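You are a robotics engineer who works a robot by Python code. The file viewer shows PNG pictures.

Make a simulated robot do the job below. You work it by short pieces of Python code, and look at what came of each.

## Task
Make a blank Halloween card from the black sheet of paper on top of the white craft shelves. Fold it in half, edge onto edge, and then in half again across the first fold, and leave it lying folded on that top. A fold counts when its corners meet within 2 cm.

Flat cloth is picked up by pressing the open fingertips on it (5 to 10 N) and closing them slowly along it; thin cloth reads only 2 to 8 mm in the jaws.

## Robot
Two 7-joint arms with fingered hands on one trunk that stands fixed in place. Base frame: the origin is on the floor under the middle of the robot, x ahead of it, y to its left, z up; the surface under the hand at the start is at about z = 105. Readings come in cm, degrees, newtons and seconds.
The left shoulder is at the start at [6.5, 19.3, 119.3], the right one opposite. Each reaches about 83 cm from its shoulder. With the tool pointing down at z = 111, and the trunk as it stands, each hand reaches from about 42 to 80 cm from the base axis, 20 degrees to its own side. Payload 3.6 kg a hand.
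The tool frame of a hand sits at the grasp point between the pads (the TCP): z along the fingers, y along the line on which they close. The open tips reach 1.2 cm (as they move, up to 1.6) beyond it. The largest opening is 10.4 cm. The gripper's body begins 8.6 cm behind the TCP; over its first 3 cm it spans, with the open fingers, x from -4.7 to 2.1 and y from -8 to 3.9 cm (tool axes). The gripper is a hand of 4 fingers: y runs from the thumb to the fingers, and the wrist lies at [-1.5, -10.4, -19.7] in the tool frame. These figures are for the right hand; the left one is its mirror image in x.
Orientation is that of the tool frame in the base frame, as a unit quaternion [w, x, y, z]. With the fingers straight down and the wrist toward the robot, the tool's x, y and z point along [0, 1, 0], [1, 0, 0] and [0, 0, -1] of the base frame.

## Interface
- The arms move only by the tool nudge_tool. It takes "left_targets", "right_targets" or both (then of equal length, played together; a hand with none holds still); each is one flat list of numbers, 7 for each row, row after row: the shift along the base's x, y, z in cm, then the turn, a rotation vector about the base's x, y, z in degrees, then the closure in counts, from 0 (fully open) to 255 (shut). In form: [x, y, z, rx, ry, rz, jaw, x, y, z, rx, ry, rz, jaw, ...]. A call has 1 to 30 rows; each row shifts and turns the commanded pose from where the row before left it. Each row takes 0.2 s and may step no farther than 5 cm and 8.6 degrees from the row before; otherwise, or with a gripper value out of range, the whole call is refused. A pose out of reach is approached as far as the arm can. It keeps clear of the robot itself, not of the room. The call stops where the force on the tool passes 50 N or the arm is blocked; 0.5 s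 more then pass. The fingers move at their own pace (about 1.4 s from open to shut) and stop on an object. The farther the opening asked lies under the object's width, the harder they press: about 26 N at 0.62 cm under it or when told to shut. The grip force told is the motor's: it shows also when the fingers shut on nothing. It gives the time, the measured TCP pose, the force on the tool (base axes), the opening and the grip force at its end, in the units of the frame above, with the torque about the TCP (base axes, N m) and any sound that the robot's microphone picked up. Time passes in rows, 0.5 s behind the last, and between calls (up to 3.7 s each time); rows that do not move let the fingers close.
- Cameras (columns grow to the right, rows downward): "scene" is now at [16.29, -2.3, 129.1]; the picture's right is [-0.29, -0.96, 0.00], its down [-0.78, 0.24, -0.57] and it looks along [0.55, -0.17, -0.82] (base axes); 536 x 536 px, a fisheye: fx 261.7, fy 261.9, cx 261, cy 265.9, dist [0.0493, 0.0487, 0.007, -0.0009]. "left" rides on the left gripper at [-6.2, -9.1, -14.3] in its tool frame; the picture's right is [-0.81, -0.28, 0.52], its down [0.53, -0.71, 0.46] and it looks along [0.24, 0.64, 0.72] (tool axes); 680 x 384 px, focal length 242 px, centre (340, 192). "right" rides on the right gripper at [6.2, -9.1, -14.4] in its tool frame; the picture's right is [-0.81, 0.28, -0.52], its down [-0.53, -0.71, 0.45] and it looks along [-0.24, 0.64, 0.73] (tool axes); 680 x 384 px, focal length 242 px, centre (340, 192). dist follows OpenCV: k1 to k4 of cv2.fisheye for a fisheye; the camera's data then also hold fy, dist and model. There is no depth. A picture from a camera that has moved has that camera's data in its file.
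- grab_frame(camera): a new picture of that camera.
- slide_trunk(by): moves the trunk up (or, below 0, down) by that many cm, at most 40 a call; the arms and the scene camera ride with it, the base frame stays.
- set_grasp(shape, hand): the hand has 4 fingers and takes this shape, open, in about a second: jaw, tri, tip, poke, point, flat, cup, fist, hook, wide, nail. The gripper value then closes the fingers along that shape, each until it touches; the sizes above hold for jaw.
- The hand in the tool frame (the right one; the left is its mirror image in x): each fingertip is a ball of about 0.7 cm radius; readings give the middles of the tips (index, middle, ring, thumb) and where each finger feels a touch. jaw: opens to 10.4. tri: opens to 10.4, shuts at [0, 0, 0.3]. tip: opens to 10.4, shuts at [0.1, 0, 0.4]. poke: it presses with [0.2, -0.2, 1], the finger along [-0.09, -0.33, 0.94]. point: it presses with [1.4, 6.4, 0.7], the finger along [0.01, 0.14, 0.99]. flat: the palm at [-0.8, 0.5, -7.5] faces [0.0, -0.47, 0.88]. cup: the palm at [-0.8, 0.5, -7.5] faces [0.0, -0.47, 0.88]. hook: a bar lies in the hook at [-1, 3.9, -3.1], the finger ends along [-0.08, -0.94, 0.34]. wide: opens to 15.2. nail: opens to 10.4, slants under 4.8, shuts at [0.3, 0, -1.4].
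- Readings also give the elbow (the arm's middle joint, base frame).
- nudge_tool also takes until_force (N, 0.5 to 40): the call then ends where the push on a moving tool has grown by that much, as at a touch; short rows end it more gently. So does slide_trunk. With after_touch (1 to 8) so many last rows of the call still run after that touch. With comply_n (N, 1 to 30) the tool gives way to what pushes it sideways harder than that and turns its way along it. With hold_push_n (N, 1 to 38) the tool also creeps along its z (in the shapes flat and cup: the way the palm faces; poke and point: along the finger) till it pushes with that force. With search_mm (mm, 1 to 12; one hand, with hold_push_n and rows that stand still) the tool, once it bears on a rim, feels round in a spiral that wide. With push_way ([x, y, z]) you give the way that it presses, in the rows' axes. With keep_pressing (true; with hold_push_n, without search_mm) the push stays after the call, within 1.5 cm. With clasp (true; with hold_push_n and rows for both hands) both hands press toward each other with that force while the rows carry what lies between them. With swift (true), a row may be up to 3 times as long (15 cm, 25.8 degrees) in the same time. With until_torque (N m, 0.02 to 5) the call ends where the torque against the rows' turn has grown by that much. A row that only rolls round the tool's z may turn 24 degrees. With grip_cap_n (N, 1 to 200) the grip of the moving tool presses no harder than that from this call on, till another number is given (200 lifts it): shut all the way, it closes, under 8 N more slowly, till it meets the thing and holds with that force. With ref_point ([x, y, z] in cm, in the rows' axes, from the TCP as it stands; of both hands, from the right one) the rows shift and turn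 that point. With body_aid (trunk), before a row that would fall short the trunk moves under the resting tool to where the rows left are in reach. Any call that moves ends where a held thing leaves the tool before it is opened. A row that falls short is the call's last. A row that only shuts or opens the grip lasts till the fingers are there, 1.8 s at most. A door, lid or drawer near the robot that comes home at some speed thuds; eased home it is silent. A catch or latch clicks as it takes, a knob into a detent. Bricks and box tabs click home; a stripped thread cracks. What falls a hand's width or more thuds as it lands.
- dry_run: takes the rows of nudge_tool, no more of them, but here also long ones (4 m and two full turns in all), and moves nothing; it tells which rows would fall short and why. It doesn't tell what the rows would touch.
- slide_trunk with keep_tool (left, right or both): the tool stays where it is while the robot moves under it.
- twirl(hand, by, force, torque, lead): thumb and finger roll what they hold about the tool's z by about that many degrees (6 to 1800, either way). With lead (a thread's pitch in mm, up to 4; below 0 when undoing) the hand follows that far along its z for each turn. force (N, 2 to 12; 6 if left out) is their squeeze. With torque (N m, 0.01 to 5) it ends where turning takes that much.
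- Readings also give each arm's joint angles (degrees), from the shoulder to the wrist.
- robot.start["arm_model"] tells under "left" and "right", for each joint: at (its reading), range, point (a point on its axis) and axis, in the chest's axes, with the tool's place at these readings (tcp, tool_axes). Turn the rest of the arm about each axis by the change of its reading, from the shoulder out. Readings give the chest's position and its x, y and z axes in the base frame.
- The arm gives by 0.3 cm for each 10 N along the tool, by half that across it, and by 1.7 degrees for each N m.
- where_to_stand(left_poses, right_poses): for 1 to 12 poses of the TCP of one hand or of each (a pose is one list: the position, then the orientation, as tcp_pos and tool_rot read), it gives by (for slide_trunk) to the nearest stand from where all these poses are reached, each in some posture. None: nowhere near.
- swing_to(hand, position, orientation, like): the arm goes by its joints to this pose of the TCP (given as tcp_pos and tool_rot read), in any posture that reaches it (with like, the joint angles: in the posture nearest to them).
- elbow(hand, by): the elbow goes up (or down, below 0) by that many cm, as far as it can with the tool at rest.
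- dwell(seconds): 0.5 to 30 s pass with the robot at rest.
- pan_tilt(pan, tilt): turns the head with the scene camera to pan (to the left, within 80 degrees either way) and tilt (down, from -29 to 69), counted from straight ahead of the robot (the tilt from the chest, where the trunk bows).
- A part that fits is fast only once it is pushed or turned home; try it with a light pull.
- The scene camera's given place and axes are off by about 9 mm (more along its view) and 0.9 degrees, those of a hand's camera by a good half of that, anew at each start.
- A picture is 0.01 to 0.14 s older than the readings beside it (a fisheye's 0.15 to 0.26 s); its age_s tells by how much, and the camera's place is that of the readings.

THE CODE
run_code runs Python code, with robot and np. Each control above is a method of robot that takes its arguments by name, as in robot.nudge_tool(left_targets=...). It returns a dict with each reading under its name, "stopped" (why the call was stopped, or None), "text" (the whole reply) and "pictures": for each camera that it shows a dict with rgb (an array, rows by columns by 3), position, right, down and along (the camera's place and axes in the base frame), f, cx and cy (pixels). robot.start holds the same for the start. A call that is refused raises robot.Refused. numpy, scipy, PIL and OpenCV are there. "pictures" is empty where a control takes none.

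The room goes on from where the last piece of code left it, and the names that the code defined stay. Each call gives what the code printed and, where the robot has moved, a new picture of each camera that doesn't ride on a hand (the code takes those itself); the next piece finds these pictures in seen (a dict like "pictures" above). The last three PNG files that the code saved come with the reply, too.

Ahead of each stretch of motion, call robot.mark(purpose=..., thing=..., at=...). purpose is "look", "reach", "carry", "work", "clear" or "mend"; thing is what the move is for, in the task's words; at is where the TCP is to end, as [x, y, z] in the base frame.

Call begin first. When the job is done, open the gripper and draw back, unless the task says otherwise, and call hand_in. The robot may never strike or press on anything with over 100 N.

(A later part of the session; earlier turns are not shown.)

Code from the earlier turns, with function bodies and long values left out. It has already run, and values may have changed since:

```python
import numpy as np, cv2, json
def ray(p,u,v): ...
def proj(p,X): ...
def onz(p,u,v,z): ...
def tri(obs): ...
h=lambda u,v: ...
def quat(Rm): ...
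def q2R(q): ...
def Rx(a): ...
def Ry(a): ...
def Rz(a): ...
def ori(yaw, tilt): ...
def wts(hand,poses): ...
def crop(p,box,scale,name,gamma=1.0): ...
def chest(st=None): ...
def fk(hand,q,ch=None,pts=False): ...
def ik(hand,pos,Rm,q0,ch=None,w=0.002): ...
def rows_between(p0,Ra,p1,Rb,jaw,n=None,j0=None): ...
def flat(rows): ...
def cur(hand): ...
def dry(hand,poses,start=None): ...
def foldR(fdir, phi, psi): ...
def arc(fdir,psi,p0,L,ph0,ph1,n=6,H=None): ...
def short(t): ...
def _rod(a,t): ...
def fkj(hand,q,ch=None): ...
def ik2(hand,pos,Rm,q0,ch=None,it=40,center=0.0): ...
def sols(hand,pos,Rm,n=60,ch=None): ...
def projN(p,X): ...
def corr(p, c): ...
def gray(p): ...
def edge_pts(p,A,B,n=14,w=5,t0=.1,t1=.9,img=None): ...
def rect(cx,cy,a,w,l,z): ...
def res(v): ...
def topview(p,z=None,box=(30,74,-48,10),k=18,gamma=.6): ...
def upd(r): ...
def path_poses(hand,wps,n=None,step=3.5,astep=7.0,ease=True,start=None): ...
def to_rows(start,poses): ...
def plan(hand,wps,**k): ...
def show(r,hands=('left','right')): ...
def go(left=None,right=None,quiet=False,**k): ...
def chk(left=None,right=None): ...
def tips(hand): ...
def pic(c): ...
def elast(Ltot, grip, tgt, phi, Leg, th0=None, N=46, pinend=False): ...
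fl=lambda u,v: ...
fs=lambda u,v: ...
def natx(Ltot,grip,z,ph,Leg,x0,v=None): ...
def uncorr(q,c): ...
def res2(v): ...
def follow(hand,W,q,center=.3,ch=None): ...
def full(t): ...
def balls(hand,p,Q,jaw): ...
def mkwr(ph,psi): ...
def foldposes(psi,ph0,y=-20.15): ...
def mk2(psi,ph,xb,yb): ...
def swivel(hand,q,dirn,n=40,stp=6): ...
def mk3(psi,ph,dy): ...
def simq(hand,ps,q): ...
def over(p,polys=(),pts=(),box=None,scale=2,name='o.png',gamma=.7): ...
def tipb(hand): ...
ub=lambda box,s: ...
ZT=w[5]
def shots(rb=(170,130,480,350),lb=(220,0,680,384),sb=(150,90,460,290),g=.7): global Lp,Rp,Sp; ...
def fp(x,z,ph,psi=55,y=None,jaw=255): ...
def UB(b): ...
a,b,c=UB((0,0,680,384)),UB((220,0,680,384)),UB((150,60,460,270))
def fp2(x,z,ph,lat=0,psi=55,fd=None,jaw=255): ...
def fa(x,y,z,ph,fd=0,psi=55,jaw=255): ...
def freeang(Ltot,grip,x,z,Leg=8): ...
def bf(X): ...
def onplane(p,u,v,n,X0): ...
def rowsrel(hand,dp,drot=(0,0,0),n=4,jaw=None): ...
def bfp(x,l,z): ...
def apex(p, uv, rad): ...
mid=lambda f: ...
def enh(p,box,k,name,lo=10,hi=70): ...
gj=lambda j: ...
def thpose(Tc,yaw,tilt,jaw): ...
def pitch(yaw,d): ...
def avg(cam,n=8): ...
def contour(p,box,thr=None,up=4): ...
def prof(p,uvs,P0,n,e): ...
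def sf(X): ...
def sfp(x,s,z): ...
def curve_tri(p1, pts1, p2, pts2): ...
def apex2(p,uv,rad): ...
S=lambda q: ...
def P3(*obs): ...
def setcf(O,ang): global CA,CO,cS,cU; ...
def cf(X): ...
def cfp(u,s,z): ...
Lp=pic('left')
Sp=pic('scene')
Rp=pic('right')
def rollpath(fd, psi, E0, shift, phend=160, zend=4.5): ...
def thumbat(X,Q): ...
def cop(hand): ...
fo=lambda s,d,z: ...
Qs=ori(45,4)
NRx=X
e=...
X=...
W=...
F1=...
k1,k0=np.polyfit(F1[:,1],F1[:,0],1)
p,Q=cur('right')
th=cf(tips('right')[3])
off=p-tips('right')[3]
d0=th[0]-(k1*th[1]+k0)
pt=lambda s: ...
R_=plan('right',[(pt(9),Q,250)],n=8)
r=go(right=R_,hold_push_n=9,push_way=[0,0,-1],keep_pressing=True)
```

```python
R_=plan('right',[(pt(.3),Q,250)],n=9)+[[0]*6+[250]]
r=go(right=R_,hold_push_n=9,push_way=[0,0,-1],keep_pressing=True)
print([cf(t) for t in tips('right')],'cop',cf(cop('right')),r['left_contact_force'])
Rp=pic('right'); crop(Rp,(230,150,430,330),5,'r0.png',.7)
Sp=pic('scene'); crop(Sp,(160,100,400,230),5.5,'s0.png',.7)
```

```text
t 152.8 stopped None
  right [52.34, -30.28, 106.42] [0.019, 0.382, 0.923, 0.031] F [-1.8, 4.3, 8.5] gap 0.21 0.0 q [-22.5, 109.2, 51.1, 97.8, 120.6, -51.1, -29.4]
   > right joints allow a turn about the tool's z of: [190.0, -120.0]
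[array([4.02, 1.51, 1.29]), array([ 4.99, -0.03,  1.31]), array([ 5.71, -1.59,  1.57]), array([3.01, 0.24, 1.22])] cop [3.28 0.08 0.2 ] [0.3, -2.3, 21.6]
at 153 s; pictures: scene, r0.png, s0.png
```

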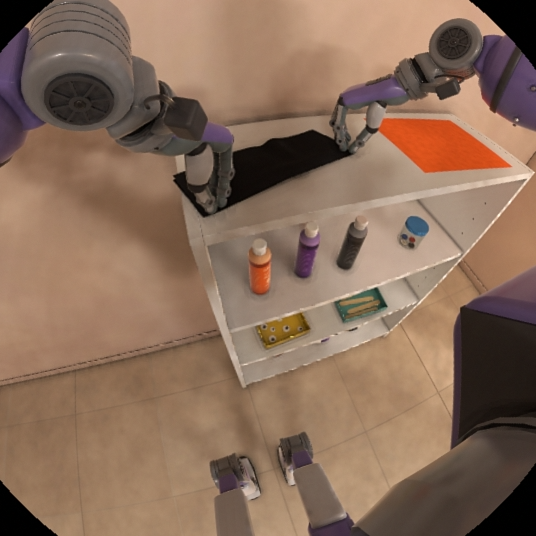

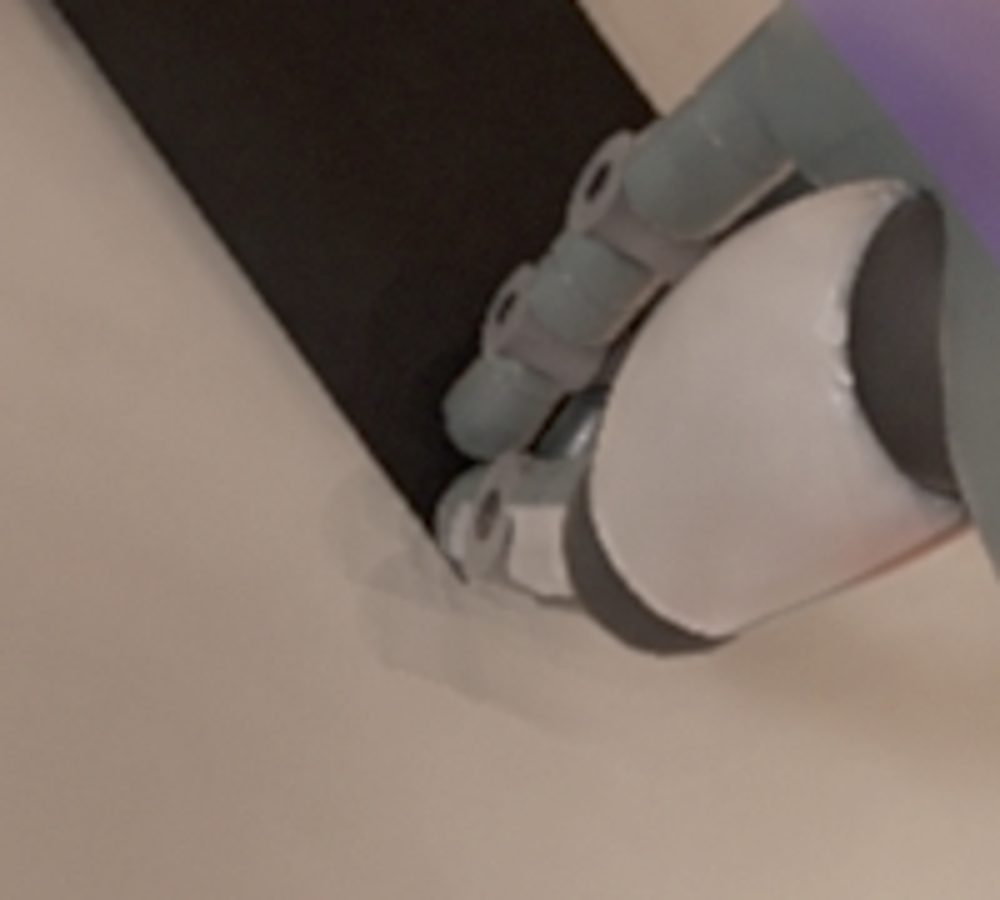

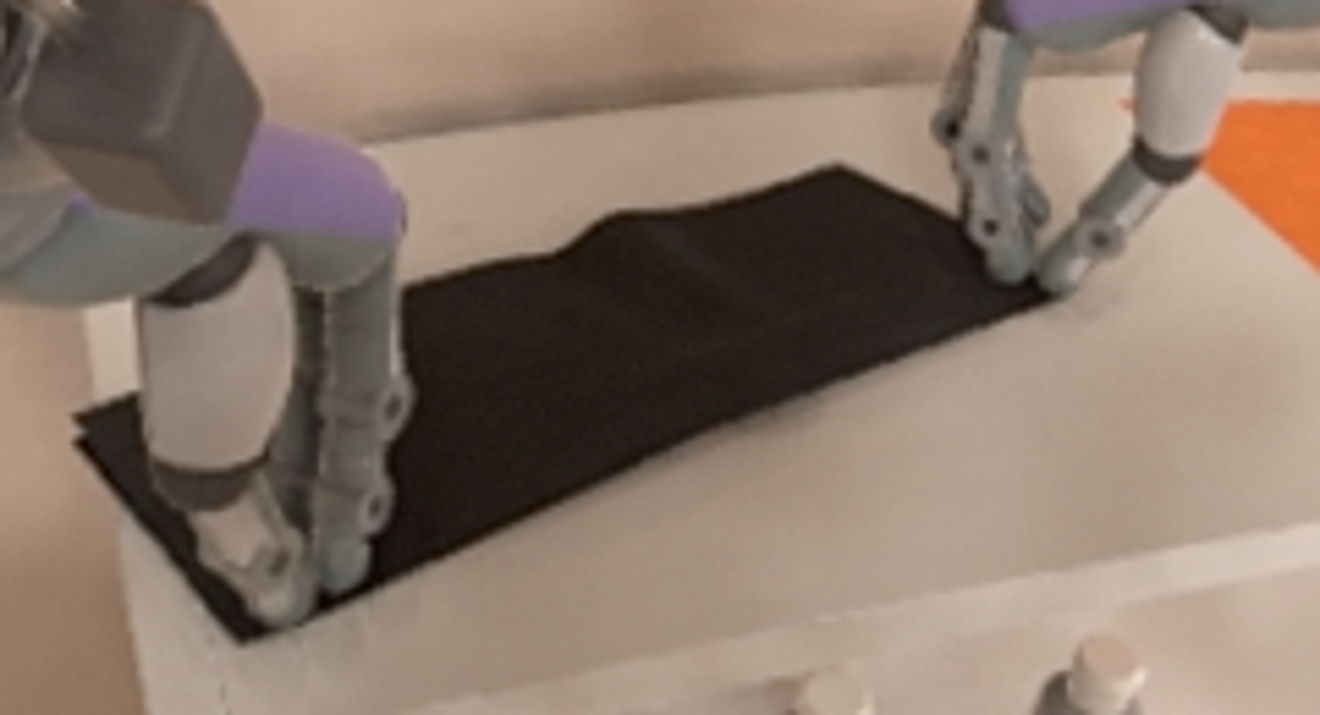

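```python
p,Q=cur('right')
R_=plan('right',[(p+[0,-.6,2.2],Q,250),(p+[-.5,-10,4.2],Q,250)],step=2.5)
robot.mark(purpose='clear',thing='black sheet of paper',at=list(map(float,p+[-.5,-10,4.2])))
r=go(right=R_,quiet=True)
shots(rb=(0,0,680,384), lb=(220,0,680,384), sb=(150,60,460,270))
```

```text
at 155 s; pictures: scene, r.png, l.png, s.png
```

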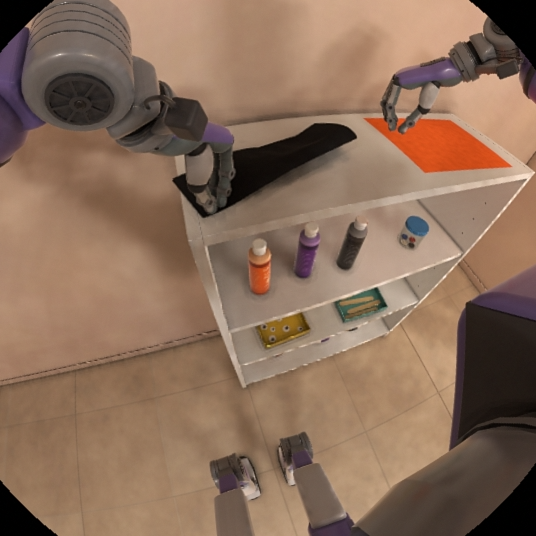

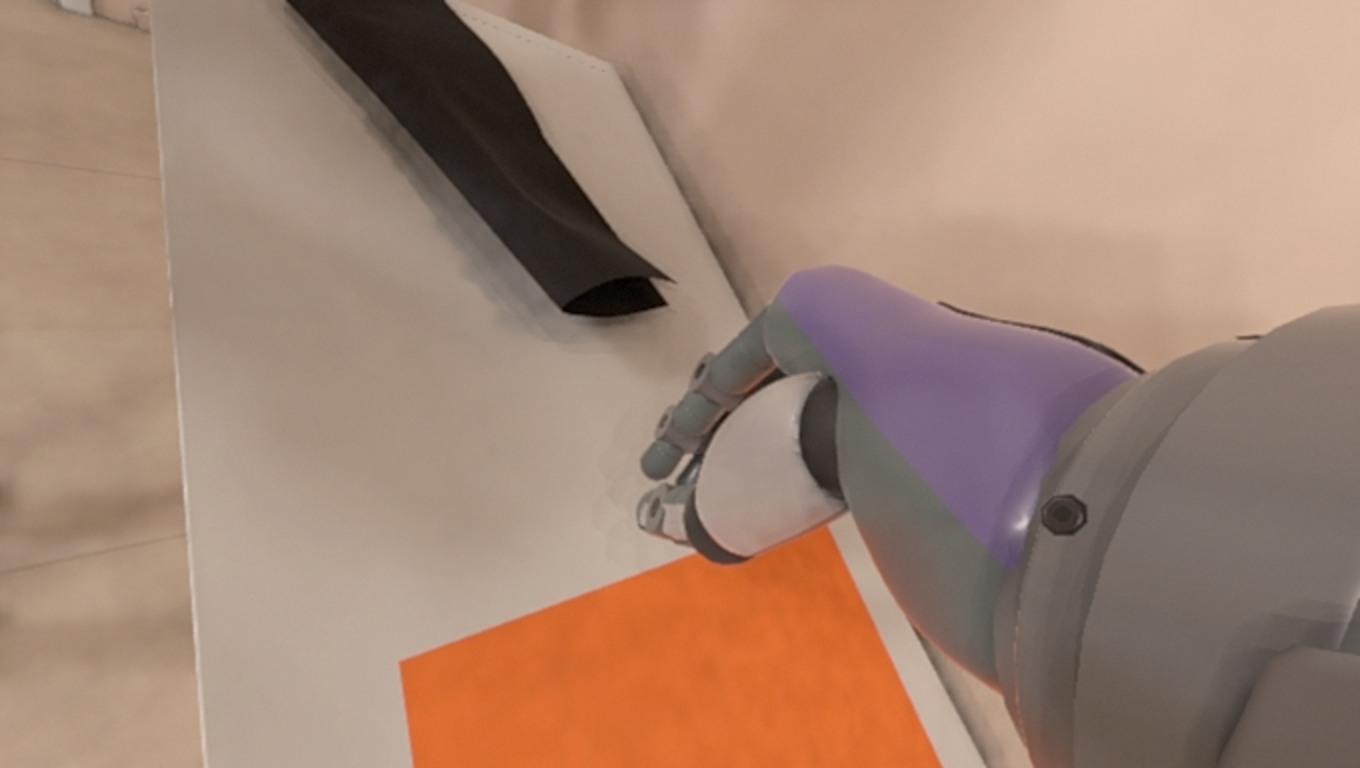

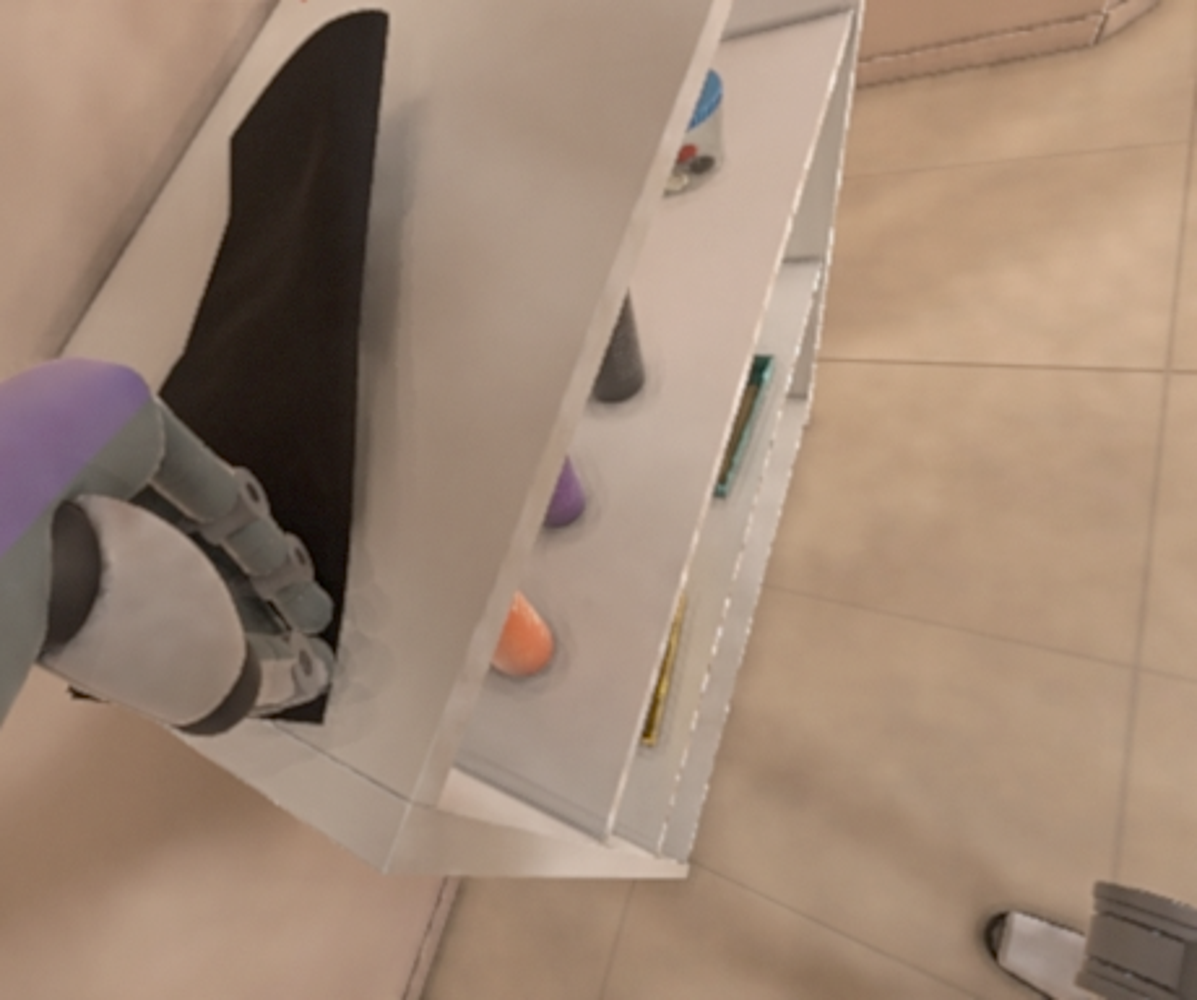

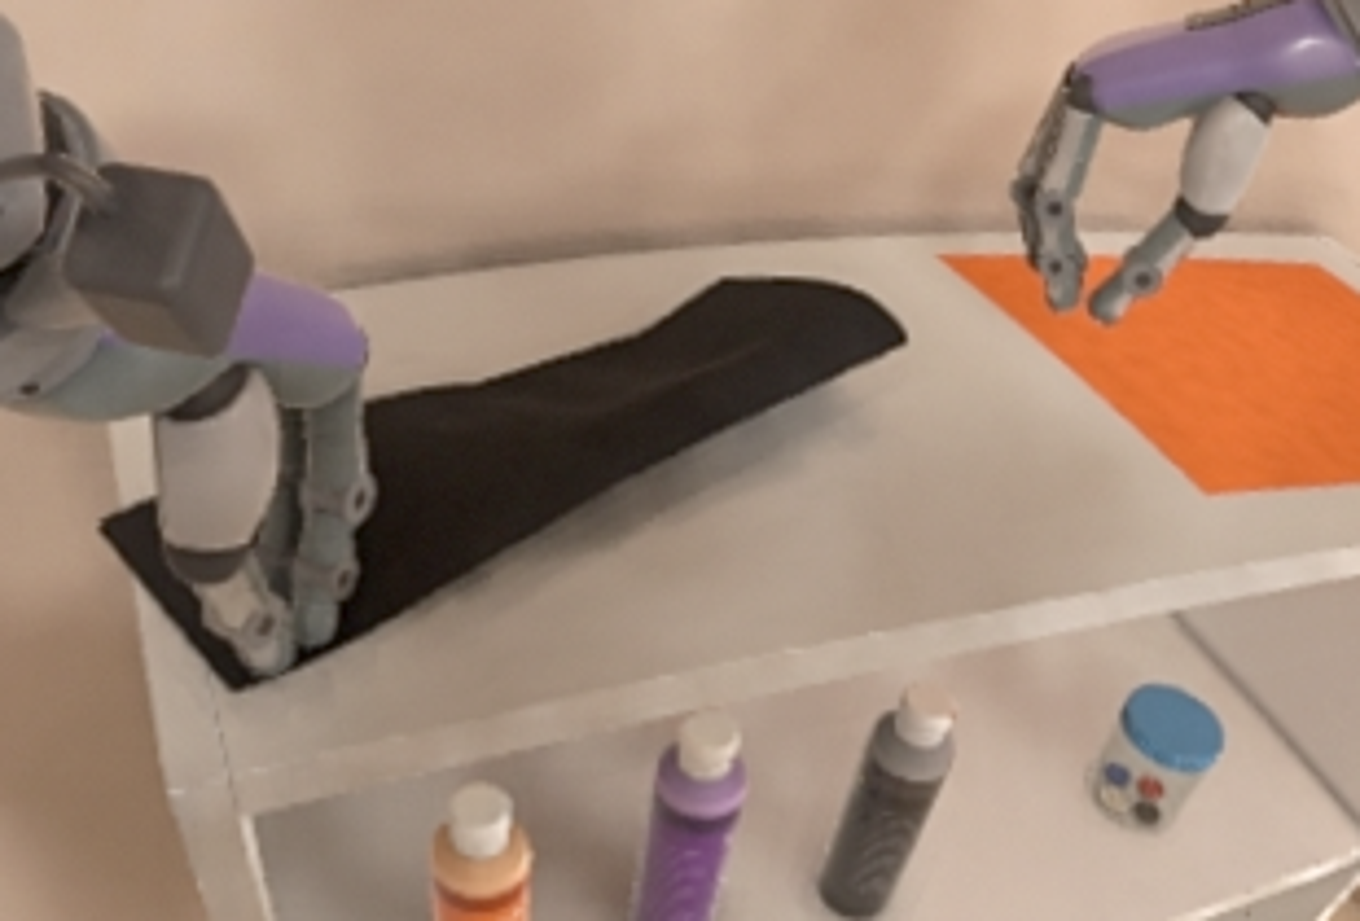

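```python
C={}
C['NR']=P3((Sp,*c(908,341)),(Lp,*b(389,13)),(Rp,*a(561,311)))
C['FRtop']=P3((Sp,*c(724,278)),(Lp,*b(231,136)),(Rp,*a(677,283)))
for k_,v in C.items(): print(k_,cf(v[0]),v[1])
print('FRlow',cf(onz(Rp,*a(668,305),ZT+.1)))
Ra=avg('right',10); crop(Ra,(265,120,350,170),15,'r.png',.5)
for X,e in curve_tri(Sp,[c(400,612),c(500,553),c(600,495),c(700,440),c(800,391)],Rp,[a(*uv) for uv in ((230,-60),(285,0),(380,100),(470,200),(561,311))]): print('fold',cf(X),e)
for X,e in curve_tri(Sp,[c(400,394),c(480,383),c(560,360),c(640,334),c(690,300)],Rp,[a(*uv) for uv in ((445,0),(490,50),(520,93),(543,135),(580,185),(617,237),(677,283))]): print('edge',cf(X),e)
for X,e in curve_tri(Sp,[c(760,278),c(800,279),c(840,285),c(870,299),c(895,320)],Lp,[b(*uv) for uv in ((231,136),(260,95),(290,57),(320,29),(350,13),(375,9),(389,13))]): print('top end',cf(X),e)
```

```text
NR [2.71 0.05 3.3 ] [0.04, 0.3, 0.26]
FRtop [13.05  0.3   1.81] [0.09, 0.21, 0.18]
FRlow [12.86 -0.22  0.1 ]
fold [ 6.54 21.86 -3.65] 0.0
fold [ 4.77 18.58 -1.32] 0.02
fold [ 2.75 15.8   1.2 ] 0.06
fold [ 0.9  13.18  3.5 ] 0.08
fold [-0.69 10.51  5.44] 0.03
edge [12.   18.09  1.74] 0.0
edge [12.63 13.98  0.58] 0.0
edge [13.28  9.37 -0.03] 0.0
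edge [11.95  6.1   0.9 ] 0.0
edge [6.53 8.79 5.33] 0.01
top end [3.98 8.03 7.06] 0.0
top end [5.76 3.68 5.41] 0.0
top end [5.48 1.49 4.83] 0.0
top end [4.48 0.68 4.48] 0.01
top end [3.35 0.28 3.97] 0.0
at 155 s; pictures: r.png
```

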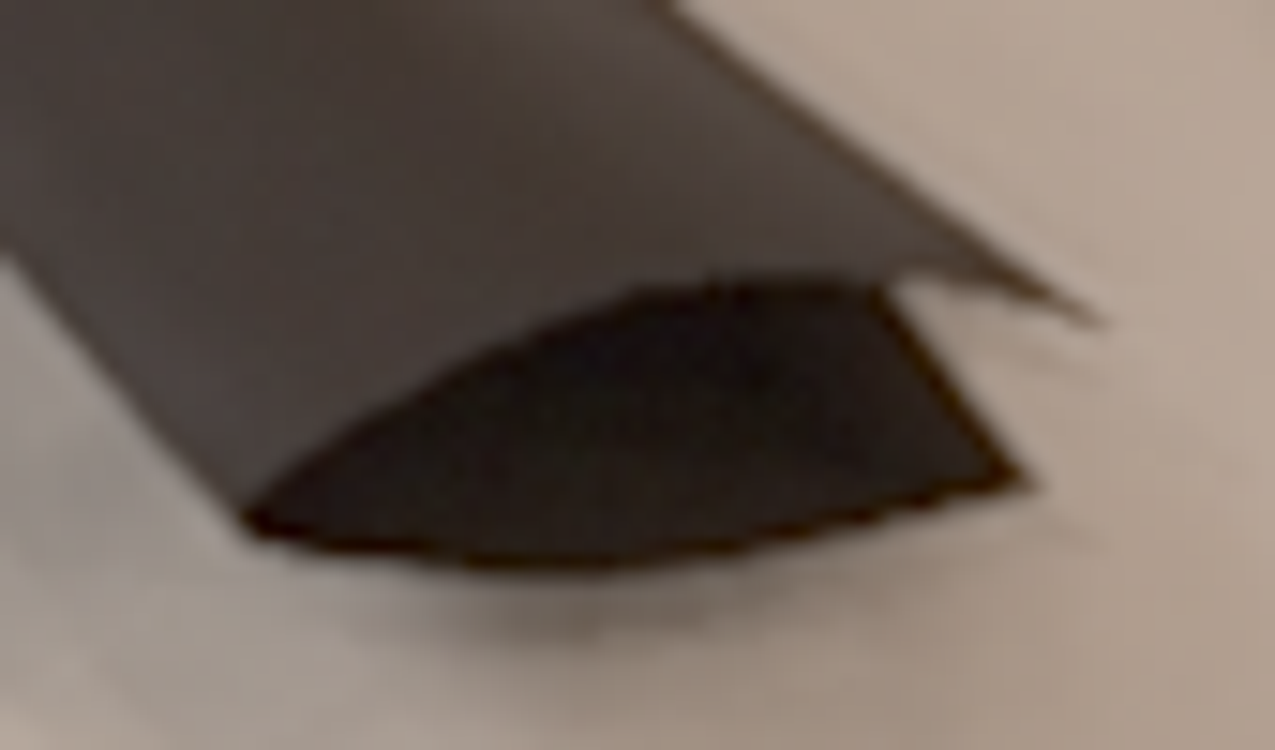

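```python
p,Q=cur('left'); Ql=ori(-42,3)
W=[(p+[-.2,0,2.0],Q,250),(cfp(.5,26,5.6),Q,250),(cfp(-1.0,19,7),Ql,250)]
L=plan('left',W,step=2.0); print(len(L),full(chk(left=L)))
robot.mark(purpose='clear',thing='black sheet of paper',at=list(map(float,W[-1][0])))
r=go(left=L,quiet=True)
shots(rb=(0,0,680,384), lb=(220,0,680,384), sb=(150,60,460,270))
```

```text
9 every row is in reach
at 158 s; pictures: scene, r.png, l.png, s.png
```

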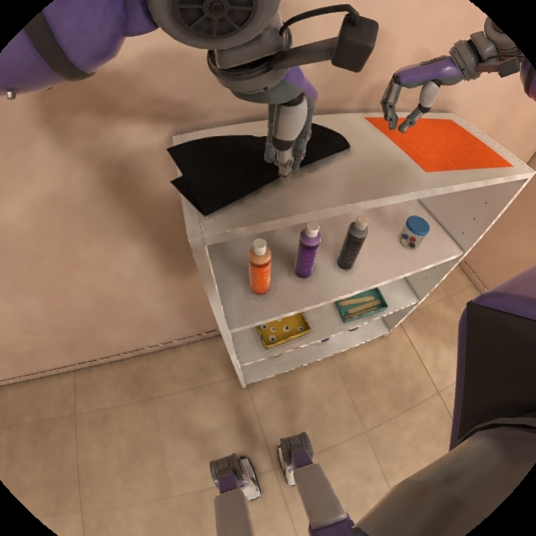

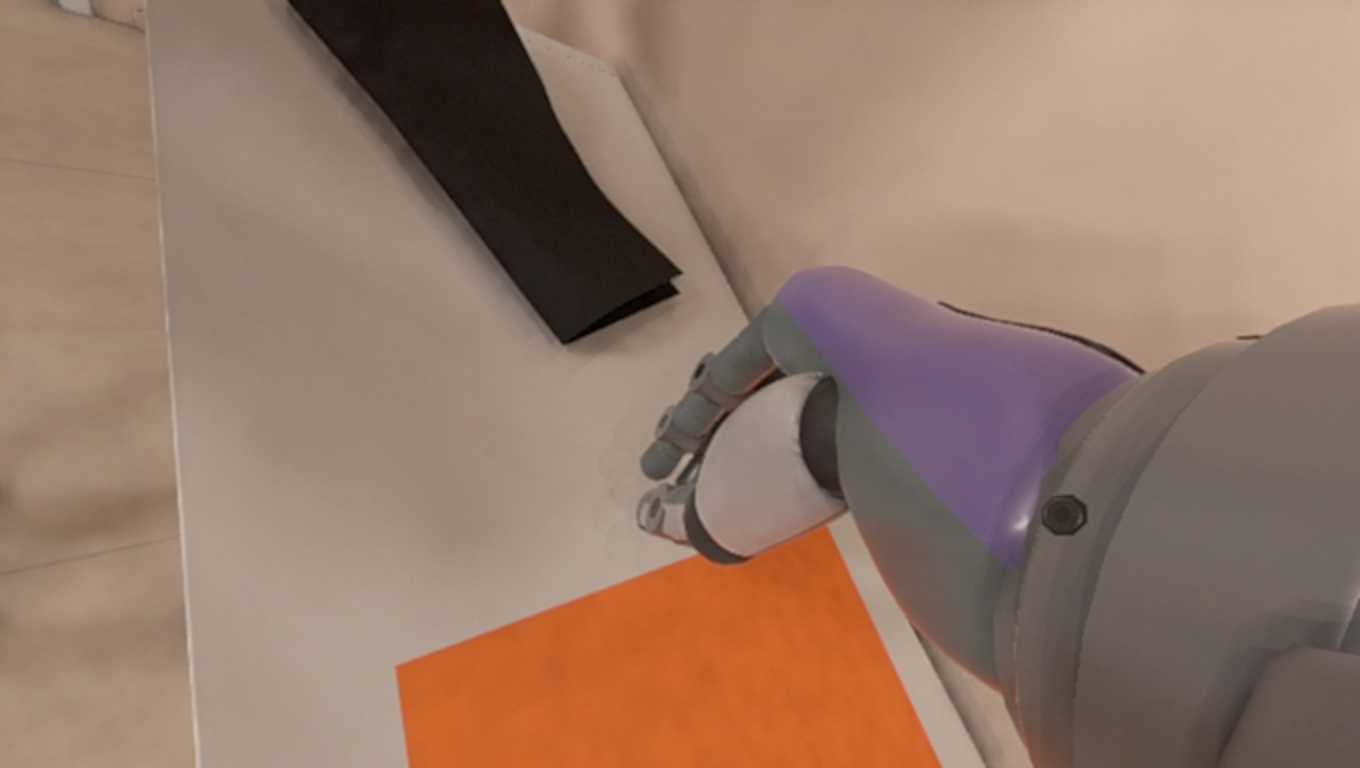

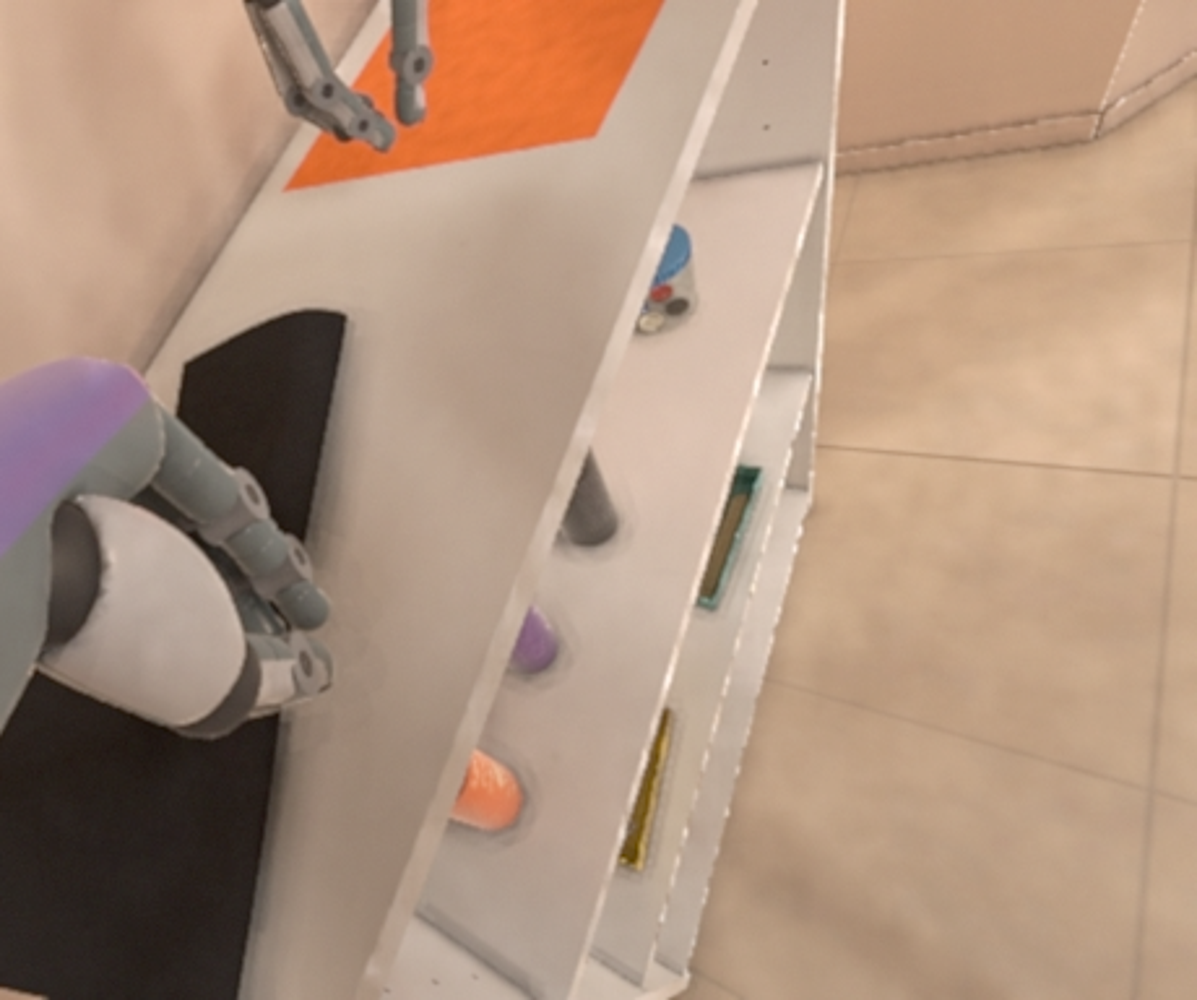

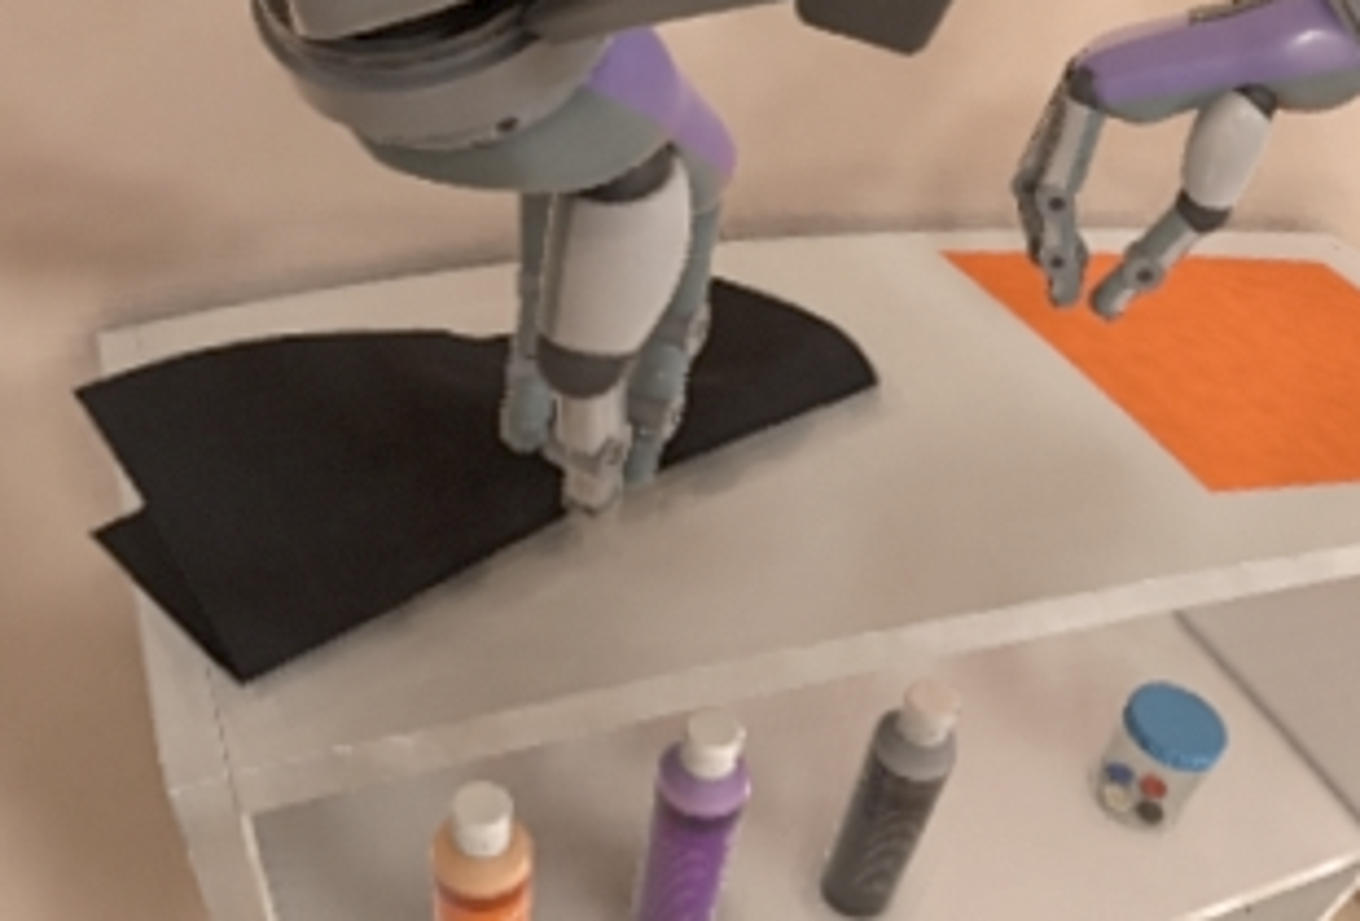

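```python
C={}
C['NR']=P3((Sp,*c(879,383)),(Lp,*b(347,316)),(Rp,*a(563,344)))
C['FRtop']=P3((Lp,*b(183,365)),(Rp,*a(683,272)))
for k_,v in C.items(): print(k_,cf(v[0]),v[1])
print('FRlow',cf(onz(Rp,*a(680,292),ZT+.1)),'FLlow',cf(onz(Sp,*c(89,536),ZT+.1)),'NL',cf(onz(Sp,*c(243,684),ZT+.3)))
print([cf(onz(Sp,*c(*uv),ZT+.3)) for uv in ((243,684),(400,606),(560,517),(680,463),(879,383))])
print([cf(onz(Lp,*b(*uv),ZT+.3)) for uv in ((237,999),(260,860),(279,718),(305,540),(347,316))])
print([cf(onz(Rp,*a(*uv),ZT+.3)) for uv in ((288,0),(375,100),(470,225),(563,344))])
for X,e in curve_tri(Lp,[b(237,999),b(260,860),b(279,718),b(305,540),b(325,440)],Sp,[c(*uv) for uv in ((243,684),(400,606),(560,517),(680,463),(879,383))]): print('fold',cf(X),e)
crop(Lp,(150,230,400,384),5,'l.png',.6)
Ra=avg('right',10); crop(Ra,(265,120,350,180),15,'r.png',.5)
```

```text
NR [ 3.97 -0.26  0.48] [0.06, 0.03, 0.05]
FRtop [14.8   1.08  1.59] [0.02, 0.02]
FRlow [15.27  0.48  0.1 ] FLlow [13.03 30.76  0.1 ] NL [ 2.32 29.82  0.3 ]
[array([ 2.32, 29.82,  0.3 ]), array([ 2.55, 24.13,  0.3 ]), array([ 3.46, 17.07,  0.3 ]), array([ 3.77, 11.24,  0.3 ]), array([ 4.12, -0.58,  0.3 ])]
[array([ 2.21, 29.4 ,  0.3 ]), array([ 2.43, 25.56,  0.3 ]), array([ 2.91, 20.83,  0.3 ]), array([ 3.57, 13.2 ,  0.3 ]), array([ 4.12, -0.44,  0.3 ])]
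[array([ 2.81, 24.1 ,  0.3 ]), array([ 3.61, 16.8 ,  0.3 ]), array([3.84, 7.89, 0.3 ]), array([ 4.18, -0.17,  0.3 ])]
fold [ 1.86 29.27  0.77] 0.01
fold [ 2.34 25.55  0.43] 0.0
fold [ 2.72 20.87  0.55] 0.01
fold [ 3.51 13.27  0.41] 0.02
fold [3.64 7.95 0.44] 0.04
at 158 s; pictures: l.png, r.png
```

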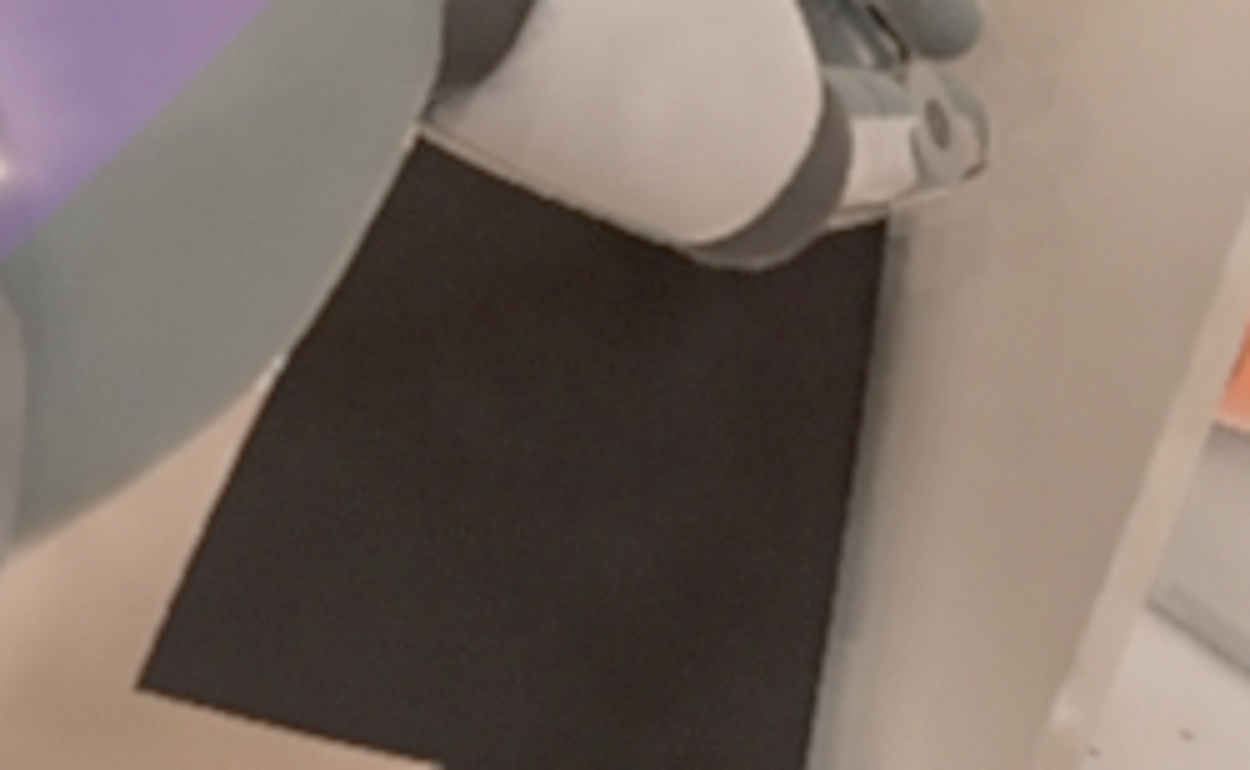

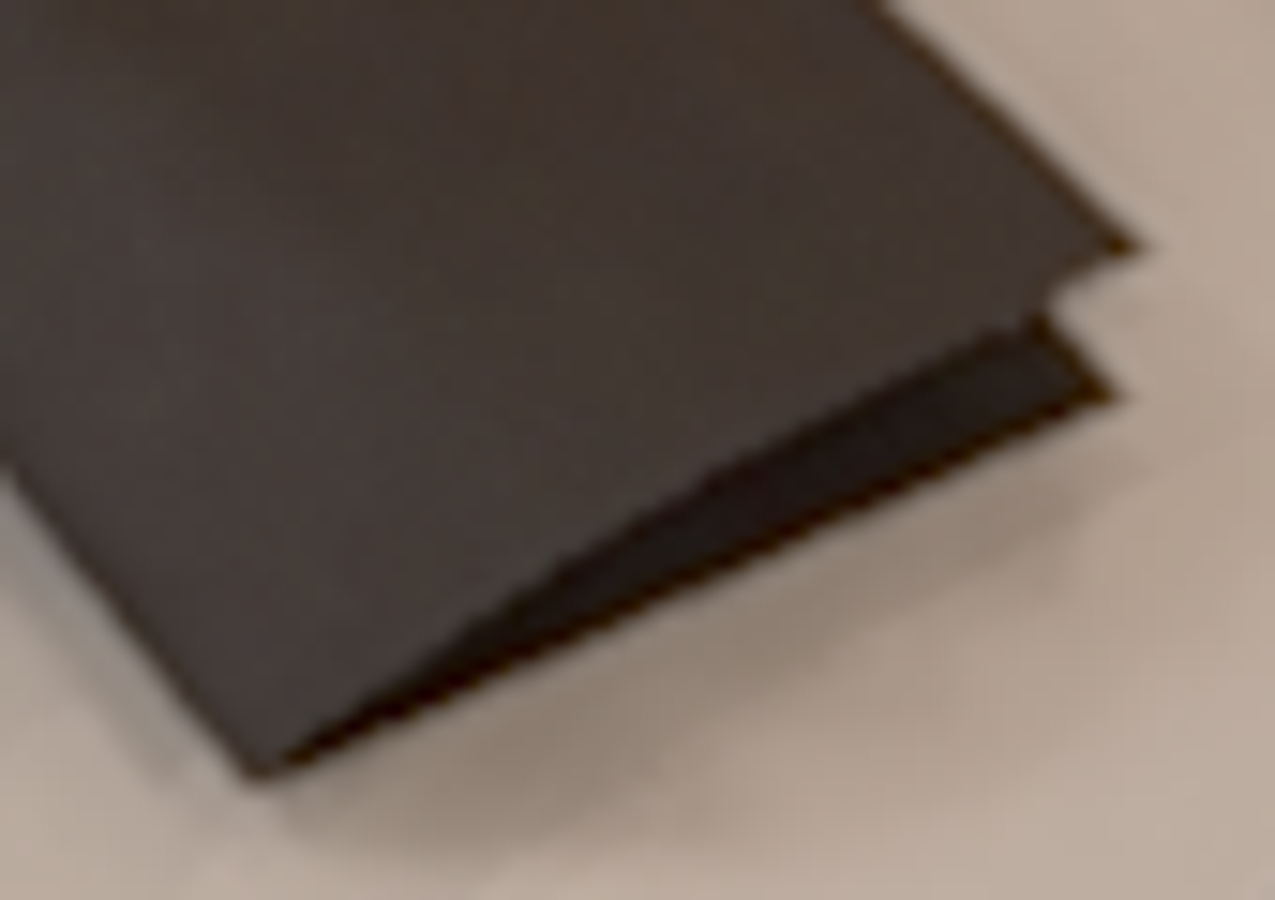

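```python
X,e=tri([(Lp,177.4,367.6),(Sp,*c(75,391))]); print('FLtop free',cf(X),e)
W=[(thumbat(cfp(4.7,1.5,5.6),Qs),Qs,250),(thumbat(cfp(4.65,4.6,4.0),Qs),Qs,250),(thumbat(cfp(4.65,4.7,1.3),Qs),Qs,250)]
R_=plan('right',W,step=2.2); print(len(R_),full(chk(right=R_)))
robot.mark(purpose='work',thing='black sheet of paper',at=list(map(float,W[-1][0])))
r=go(right=R_[:-3],quiet=True)
r=go(right=R_[-3:]+[[0]*6+[250]]*2,hold_push_n=26,push_way=[0,0,-1],keep_pressing=True)
print([cf(t) for t in tips('right')],'cop',cf(cop('right')))
shots(rb=(0,0,680,384), lb=(220,0,680,384), sb=(150,60,460,270))
```

```text
FLtop free [10.91 30.34  6.76] [0.03, 0.03]
11 every row is in reach
t 162.1 stopped None
  right [52.32, -25.49, 106.18] [0.018, 0.382, 0.923, 0.034] F [-4.7, -4.8, 29.8] gap 0.4 0.0 q [-22.7, 114.1, 47.8, 102.7, 118.7, -43.9, -21.8]
   > left_mean force: [-0.16, -0.11, 0.42]
   > right_mean force: [-5.45, -5.35, 31.14]
   > right joints allow a turn about the tool's z of: [170.0, -120.0]
[array([5.57, 6.1 , 1.03]), array([6.4 , 4.55, 1.07]), array([7.12, 2.99, 1.33]), array([4.65, 4.68, 1.19])] cop [4.31 4.92 0.2 ]
at 162 s; pictures: scene, r.png, l.png, s.png
```

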